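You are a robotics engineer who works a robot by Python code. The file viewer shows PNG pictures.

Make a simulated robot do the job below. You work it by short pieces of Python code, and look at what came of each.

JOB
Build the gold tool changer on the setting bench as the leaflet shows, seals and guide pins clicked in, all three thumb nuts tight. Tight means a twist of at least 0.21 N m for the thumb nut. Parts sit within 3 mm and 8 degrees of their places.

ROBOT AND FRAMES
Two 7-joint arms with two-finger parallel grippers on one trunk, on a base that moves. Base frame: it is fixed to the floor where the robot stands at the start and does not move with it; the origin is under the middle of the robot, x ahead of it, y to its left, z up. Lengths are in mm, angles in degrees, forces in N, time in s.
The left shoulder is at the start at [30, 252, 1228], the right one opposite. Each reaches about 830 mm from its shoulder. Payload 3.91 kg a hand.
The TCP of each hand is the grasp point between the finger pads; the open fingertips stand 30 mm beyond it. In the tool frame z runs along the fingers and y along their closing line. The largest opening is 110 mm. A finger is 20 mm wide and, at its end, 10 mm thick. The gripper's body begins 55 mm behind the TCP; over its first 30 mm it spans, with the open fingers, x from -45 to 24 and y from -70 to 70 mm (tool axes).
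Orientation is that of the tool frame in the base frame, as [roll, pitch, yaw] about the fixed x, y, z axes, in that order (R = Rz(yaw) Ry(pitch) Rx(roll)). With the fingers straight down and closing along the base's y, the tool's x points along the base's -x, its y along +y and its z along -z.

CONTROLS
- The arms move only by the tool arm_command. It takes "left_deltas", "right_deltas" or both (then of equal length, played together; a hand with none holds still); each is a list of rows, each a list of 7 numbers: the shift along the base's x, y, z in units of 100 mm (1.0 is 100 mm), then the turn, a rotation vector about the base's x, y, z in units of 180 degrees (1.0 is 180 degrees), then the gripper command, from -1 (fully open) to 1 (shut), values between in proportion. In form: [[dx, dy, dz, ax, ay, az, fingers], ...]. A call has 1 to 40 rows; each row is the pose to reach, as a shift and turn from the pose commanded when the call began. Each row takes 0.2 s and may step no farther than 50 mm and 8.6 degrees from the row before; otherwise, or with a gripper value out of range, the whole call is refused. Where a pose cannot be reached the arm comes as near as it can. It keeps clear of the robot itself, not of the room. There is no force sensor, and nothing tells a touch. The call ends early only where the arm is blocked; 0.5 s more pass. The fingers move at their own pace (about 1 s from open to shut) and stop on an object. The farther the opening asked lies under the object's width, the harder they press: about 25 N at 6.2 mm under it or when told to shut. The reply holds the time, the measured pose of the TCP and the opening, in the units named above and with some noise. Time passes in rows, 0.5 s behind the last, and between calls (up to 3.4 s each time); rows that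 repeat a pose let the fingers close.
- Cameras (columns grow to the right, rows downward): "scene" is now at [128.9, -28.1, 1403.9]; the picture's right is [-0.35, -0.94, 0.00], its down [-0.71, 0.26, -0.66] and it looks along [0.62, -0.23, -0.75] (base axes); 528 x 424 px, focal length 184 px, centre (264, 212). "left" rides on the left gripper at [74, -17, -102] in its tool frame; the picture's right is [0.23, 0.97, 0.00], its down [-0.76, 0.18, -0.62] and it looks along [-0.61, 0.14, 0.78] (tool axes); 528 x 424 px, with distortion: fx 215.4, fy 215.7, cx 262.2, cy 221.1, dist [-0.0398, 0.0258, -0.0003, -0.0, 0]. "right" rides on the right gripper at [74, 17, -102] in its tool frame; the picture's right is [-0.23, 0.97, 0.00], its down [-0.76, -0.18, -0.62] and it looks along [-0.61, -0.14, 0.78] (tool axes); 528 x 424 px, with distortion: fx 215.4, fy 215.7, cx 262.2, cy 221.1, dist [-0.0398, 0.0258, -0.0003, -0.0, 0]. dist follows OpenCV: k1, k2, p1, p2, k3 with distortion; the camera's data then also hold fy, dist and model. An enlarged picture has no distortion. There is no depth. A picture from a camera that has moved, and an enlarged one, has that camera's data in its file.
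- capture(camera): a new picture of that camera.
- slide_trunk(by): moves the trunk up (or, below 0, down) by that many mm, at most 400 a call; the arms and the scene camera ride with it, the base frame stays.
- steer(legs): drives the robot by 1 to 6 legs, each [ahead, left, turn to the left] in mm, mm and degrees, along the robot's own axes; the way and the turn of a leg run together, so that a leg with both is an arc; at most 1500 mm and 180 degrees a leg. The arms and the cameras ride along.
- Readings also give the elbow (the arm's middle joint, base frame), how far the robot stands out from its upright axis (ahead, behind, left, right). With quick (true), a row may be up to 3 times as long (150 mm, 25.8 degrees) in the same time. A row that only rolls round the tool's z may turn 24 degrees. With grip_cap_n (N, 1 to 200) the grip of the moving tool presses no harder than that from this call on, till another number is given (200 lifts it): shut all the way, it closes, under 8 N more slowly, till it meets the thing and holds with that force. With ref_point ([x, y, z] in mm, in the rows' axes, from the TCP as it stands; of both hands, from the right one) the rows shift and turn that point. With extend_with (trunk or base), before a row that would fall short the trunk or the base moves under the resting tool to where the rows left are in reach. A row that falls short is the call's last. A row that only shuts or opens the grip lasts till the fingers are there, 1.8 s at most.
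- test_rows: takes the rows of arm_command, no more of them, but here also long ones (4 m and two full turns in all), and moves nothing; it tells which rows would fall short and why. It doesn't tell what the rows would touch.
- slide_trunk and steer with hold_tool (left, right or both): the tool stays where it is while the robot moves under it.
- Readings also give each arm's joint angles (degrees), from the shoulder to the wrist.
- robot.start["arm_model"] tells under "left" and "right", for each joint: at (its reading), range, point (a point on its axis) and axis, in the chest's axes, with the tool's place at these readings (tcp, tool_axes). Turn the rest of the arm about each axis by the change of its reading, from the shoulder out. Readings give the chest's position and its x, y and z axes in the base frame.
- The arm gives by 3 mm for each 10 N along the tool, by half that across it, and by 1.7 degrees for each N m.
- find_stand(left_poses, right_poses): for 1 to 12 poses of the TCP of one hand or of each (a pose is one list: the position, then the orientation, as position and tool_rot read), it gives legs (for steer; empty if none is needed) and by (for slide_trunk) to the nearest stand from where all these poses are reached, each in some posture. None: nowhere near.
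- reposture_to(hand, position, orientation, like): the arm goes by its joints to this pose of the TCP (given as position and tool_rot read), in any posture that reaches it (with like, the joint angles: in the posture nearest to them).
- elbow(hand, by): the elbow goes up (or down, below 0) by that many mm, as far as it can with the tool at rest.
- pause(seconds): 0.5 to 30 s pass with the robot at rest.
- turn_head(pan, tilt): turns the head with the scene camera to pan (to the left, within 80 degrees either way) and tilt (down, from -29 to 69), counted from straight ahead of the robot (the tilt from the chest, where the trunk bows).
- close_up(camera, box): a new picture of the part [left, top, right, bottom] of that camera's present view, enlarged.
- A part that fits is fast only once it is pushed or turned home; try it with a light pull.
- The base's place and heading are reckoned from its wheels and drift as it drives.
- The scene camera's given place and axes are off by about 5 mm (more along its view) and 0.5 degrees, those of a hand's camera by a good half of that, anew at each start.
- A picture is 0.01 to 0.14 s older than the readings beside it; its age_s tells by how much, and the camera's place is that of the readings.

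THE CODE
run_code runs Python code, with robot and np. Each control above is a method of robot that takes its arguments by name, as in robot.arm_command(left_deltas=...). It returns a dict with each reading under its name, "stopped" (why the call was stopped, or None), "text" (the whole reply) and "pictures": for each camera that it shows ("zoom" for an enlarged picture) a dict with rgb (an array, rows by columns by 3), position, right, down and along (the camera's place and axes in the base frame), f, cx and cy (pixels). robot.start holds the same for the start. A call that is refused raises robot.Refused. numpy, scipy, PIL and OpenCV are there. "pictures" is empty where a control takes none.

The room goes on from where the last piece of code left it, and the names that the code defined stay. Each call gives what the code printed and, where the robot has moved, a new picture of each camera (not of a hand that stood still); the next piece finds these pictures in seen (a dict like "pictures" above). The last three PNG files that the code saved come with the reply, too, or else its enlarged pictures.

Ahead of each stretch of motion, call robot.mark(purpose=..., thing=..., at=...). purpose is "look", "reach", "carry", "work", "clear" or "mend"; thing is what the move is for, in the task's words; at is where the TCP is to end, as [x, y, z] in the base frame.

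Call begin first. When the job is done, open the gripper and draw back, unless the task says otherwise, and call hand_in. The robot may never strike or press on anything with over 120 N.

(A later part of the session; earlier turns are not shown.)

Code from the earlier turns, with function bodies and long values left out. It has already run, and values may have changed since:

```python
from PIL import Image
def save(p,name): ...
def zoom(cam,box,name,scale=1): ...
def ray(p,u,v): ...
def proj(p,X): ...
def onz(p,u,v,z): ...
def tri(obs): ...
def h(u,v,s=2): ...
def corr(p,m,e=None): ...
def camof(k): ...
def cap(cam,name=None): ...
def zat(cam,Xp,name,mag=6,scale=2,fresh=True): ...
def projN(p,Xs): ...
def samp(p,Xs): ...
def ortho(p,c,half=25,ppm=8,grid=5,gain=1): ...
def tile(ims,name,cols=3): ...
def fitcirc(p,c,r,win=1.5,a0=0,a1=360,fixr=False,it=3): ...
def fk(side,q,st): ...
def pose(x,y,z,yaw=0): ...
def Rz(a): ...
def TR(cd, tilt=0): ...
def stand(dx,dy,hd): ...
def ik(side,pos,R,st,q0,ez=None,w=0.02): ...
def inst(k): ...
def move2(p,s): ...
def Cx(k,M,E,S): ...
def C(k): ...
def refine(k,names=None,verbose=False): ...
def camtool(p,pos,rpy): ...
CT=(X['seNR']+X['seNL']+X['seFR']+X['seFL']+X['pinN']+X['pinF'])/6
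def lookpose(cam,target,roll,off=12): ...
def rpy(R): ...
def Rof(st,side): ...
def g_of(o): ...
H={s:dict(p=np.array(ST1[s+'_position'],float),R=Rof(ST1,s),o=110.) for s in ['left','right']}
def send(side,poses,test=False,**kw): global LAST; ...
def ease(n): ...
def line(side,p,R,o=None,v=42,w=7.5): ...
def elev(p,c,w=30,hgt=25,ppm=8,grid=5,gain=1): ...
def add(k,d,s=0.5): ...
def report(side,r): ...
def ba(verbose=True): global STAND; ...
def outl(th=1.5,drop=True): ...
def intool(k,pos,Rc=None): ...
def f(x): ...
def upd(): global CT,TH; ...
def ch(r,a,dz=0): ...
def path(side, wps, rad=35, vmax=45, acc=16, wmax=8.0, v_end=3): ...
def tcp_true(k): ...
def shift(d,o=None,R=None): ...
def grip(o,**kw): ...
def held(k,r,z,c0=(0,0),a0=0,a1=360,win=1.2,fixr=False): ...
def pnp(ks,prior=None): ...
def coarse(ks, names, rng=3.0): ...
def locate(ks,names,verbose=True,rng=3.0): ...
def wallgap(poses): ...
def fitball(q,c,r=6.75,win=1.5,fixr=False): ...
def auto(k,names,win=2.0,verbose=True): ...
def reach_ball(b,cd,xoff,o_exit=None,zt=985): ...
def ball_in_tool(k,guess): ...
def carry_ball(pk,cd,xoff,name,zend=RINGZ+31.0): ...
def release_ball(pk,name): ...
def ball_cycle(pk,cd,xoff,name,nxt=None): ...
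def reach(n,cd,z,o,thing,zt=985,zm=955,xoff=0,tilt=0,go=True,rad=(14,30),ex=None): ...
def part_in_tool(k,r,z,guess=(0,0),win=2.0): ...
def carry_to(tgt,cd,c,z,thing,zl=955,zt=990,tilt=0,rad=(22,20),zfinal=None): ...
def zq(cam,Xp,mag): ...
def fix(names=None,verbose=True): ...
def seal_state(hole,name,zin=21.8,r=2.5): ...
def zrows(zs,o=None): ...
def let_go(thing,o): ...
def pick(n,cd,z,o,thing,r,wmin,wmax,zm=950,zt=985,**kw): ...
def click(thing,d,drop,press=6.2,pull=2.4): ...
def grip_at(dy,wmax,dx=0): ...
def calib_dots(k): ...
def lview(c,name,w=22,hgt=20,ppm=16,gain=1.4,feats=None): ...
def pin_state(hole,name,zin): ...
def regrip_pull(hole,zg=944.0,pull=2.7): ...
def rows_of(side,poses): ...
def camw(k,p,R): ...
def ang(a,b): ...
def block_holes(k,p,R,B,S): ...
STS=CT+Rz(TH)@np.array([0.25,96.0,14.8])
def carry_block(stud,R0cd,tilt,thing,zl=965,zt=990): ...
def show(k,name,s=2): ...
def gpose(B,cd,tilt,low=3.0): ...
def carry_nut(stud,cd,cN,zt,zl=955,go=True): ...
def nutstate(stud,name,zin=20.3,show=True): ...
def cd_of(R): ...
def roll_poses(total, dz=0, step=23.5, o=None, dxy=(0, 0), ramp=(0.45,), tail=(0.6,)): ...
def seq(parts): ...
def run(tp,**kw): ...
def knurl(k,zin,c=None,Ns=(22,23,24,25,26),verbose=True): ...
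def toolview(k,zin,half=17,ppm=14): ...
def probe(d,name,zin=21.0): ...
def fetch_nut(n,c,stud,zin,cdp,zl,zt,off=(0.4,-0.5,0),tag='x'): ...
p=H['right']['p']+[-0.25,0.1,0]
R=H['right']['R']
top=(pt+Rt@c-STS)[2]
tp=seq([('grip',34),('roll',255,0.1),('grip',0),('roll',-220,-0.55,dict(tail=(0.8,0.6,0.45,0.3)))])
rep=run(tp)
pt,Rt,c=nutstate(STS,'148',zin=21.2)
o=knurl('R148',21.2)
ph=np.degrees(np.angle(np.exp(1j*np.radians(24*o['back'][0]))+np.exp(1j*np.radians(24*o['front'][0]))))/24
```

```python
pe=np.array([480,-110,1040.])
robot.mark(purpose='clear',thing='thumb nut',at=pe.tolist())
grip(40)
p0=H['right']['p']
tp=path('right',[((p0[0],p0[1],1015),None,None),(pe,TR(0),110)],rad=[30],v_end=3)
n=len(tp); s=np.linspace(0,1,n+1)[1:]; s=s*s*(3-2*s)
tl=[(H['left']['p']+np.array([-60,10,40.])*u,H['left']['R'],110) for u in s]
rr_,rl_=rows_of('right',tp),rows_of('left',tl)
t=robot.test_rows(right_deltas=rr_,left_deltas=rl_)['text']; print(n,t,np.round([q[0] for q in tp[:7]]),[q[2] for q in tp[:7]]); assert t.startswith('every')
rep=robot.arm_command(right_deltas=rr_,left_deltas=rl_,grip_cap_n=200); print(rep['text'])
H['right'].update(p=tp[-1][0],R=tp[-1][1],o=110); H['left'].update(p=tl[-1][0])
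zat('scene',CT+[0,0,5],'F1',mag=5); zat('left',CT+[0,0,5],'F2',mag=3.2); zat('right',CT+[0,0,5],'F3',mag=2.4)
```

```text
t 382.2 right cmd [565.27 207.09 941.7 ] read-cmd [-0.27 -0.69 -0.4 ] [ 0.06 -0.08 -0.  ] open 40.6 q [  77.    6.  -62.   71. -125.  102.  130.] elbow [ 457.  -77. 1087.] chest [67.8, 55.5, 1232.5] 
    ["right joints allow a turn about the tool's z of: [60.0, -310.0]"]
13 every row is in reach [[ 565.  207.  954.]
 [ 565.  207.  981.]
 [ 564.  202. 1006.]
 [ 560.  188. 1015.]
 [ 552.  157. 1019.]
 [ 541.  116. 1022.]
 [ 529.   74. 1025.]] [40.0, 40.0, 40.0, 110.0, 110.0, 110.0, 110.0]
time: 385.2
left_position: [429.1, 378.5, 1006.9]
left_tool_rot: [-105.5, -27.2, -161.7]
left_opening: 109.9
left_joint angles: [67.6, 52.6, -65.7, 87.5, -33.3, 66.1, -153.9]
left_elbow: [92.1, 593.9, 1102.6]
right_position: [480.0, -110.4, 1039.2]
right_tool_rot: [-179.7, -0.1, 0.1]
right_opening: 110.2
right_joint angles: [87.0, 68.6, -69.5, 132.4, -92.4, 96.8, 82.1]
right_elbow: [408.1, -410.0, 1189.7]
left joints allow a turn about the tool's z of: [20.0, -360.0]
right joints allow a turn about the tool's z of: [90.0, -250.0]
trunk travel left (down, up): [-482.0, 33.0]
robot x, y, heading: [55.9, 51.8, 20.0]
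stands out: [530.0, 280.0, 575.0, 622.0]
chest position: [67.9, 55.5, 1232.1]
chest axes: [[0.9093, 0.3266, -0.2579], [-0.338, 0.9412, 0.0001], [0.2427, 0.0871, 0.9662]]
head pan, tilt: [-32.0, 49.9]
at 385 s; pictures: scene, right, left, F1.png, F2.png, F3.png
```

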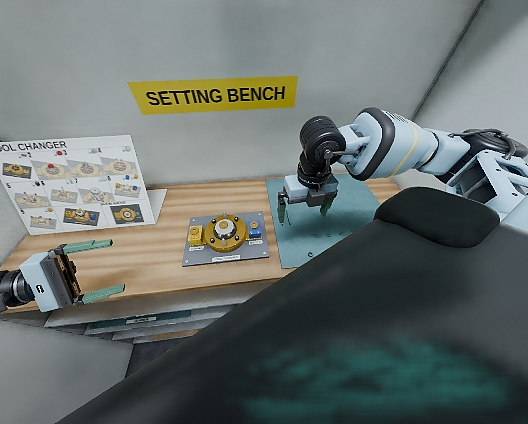

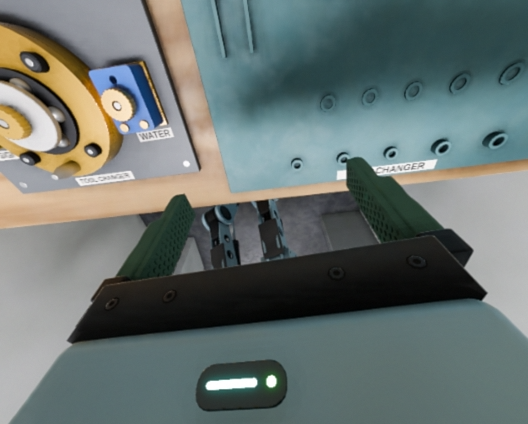

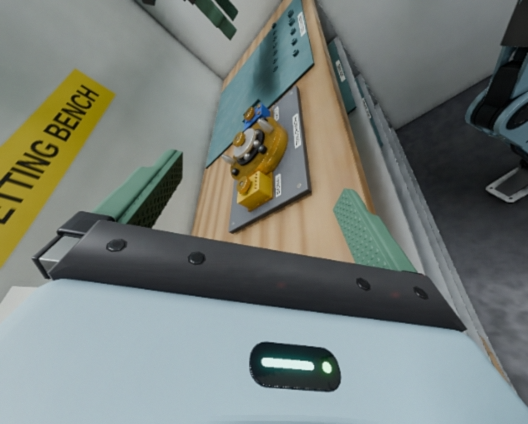

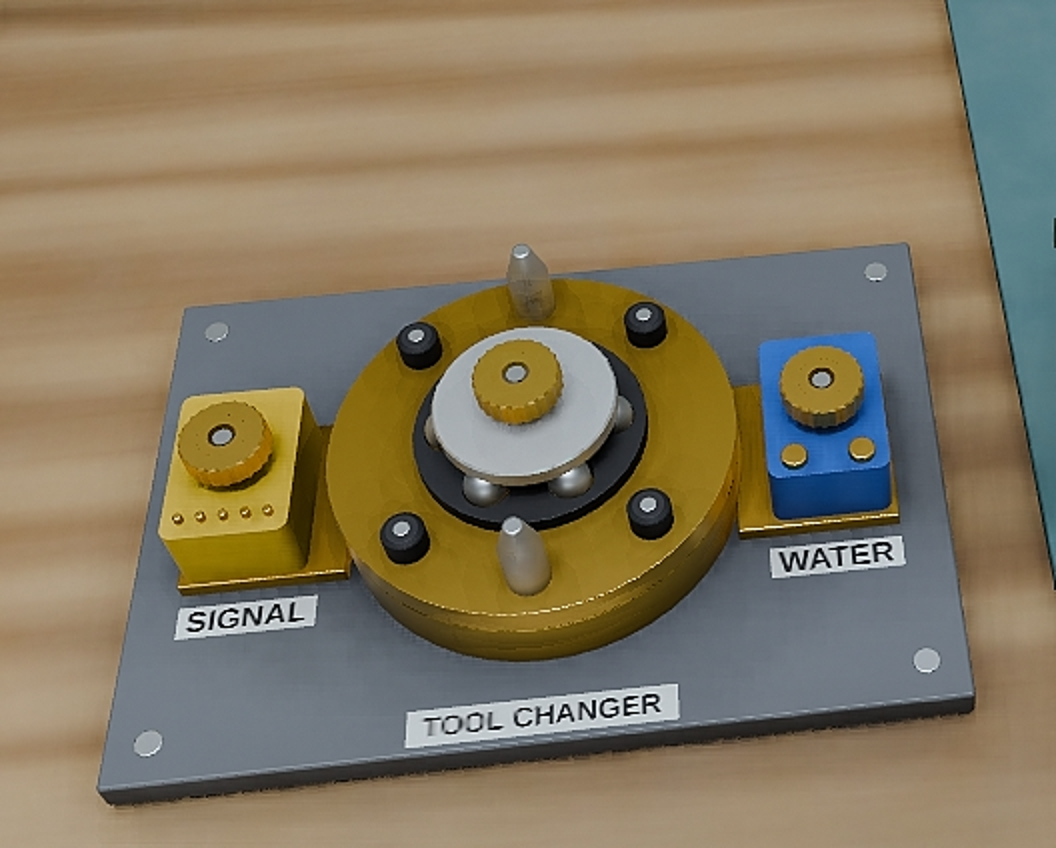

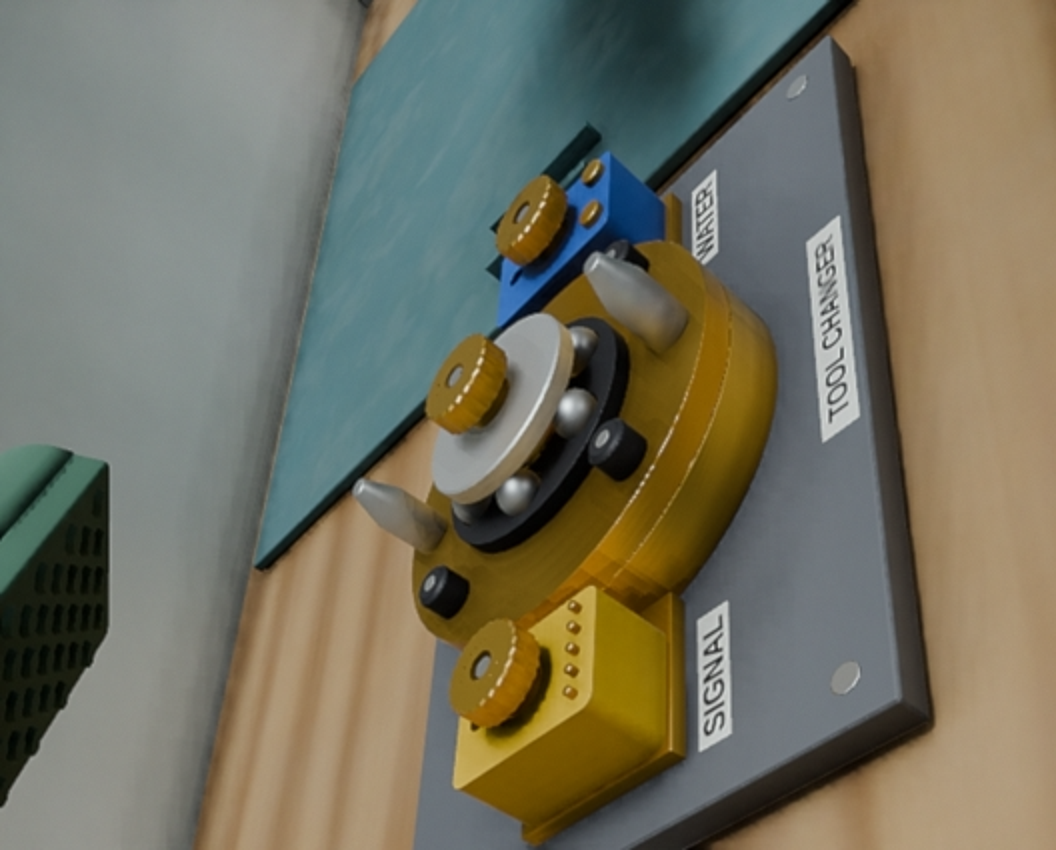

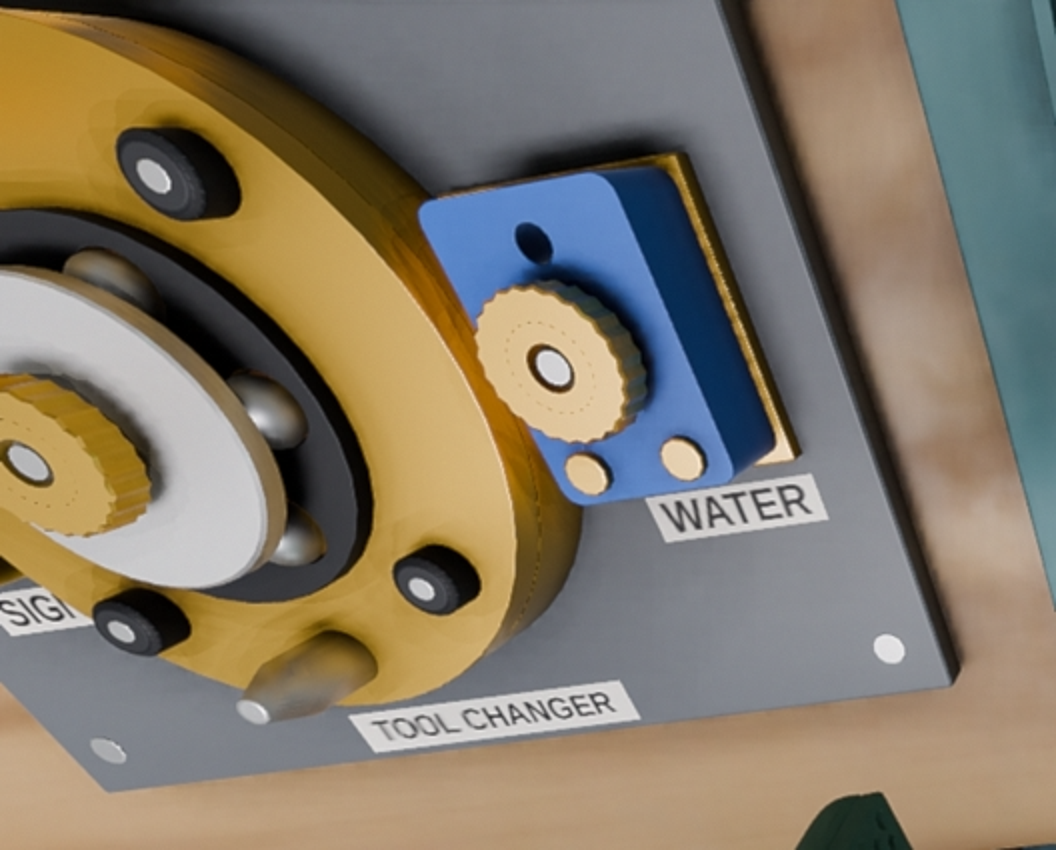

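```python
cap('scene'); zoom('scene',[58.,165.,152.,240.5],'F4',2)
```

```text
at 385 s; pictures: F4.png
```

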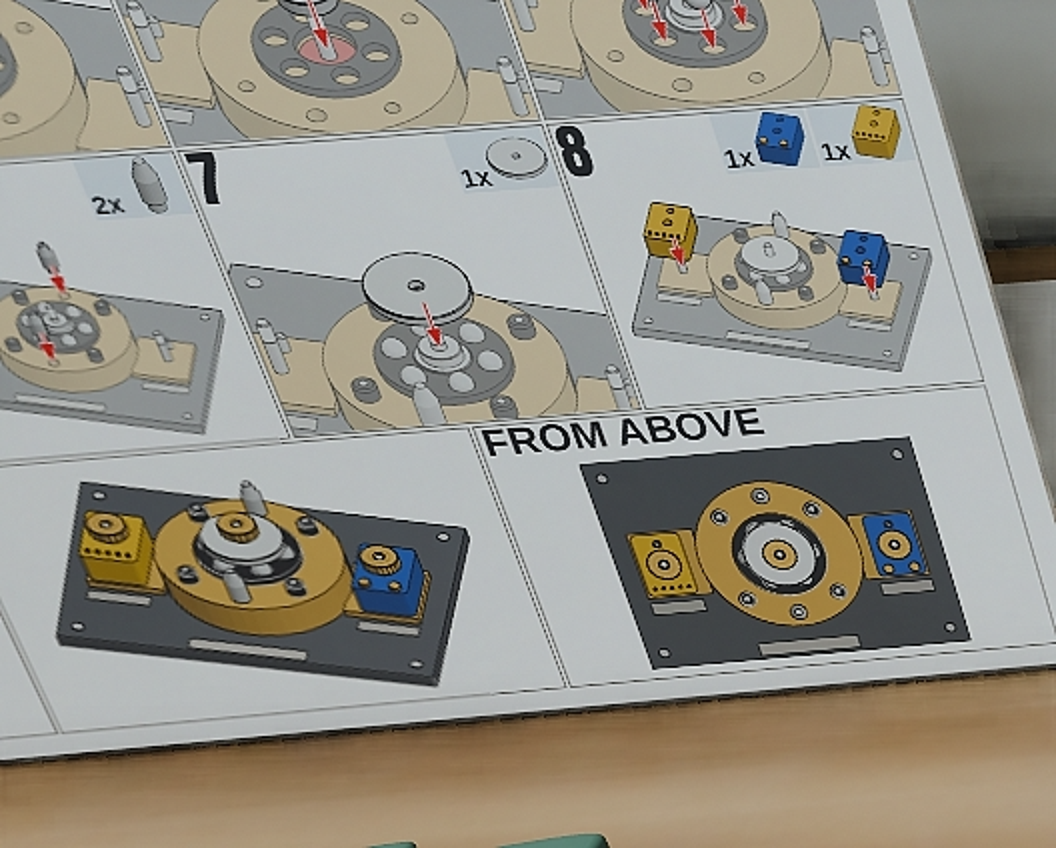

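Request:
hand_in()

```text
Handed in.
```

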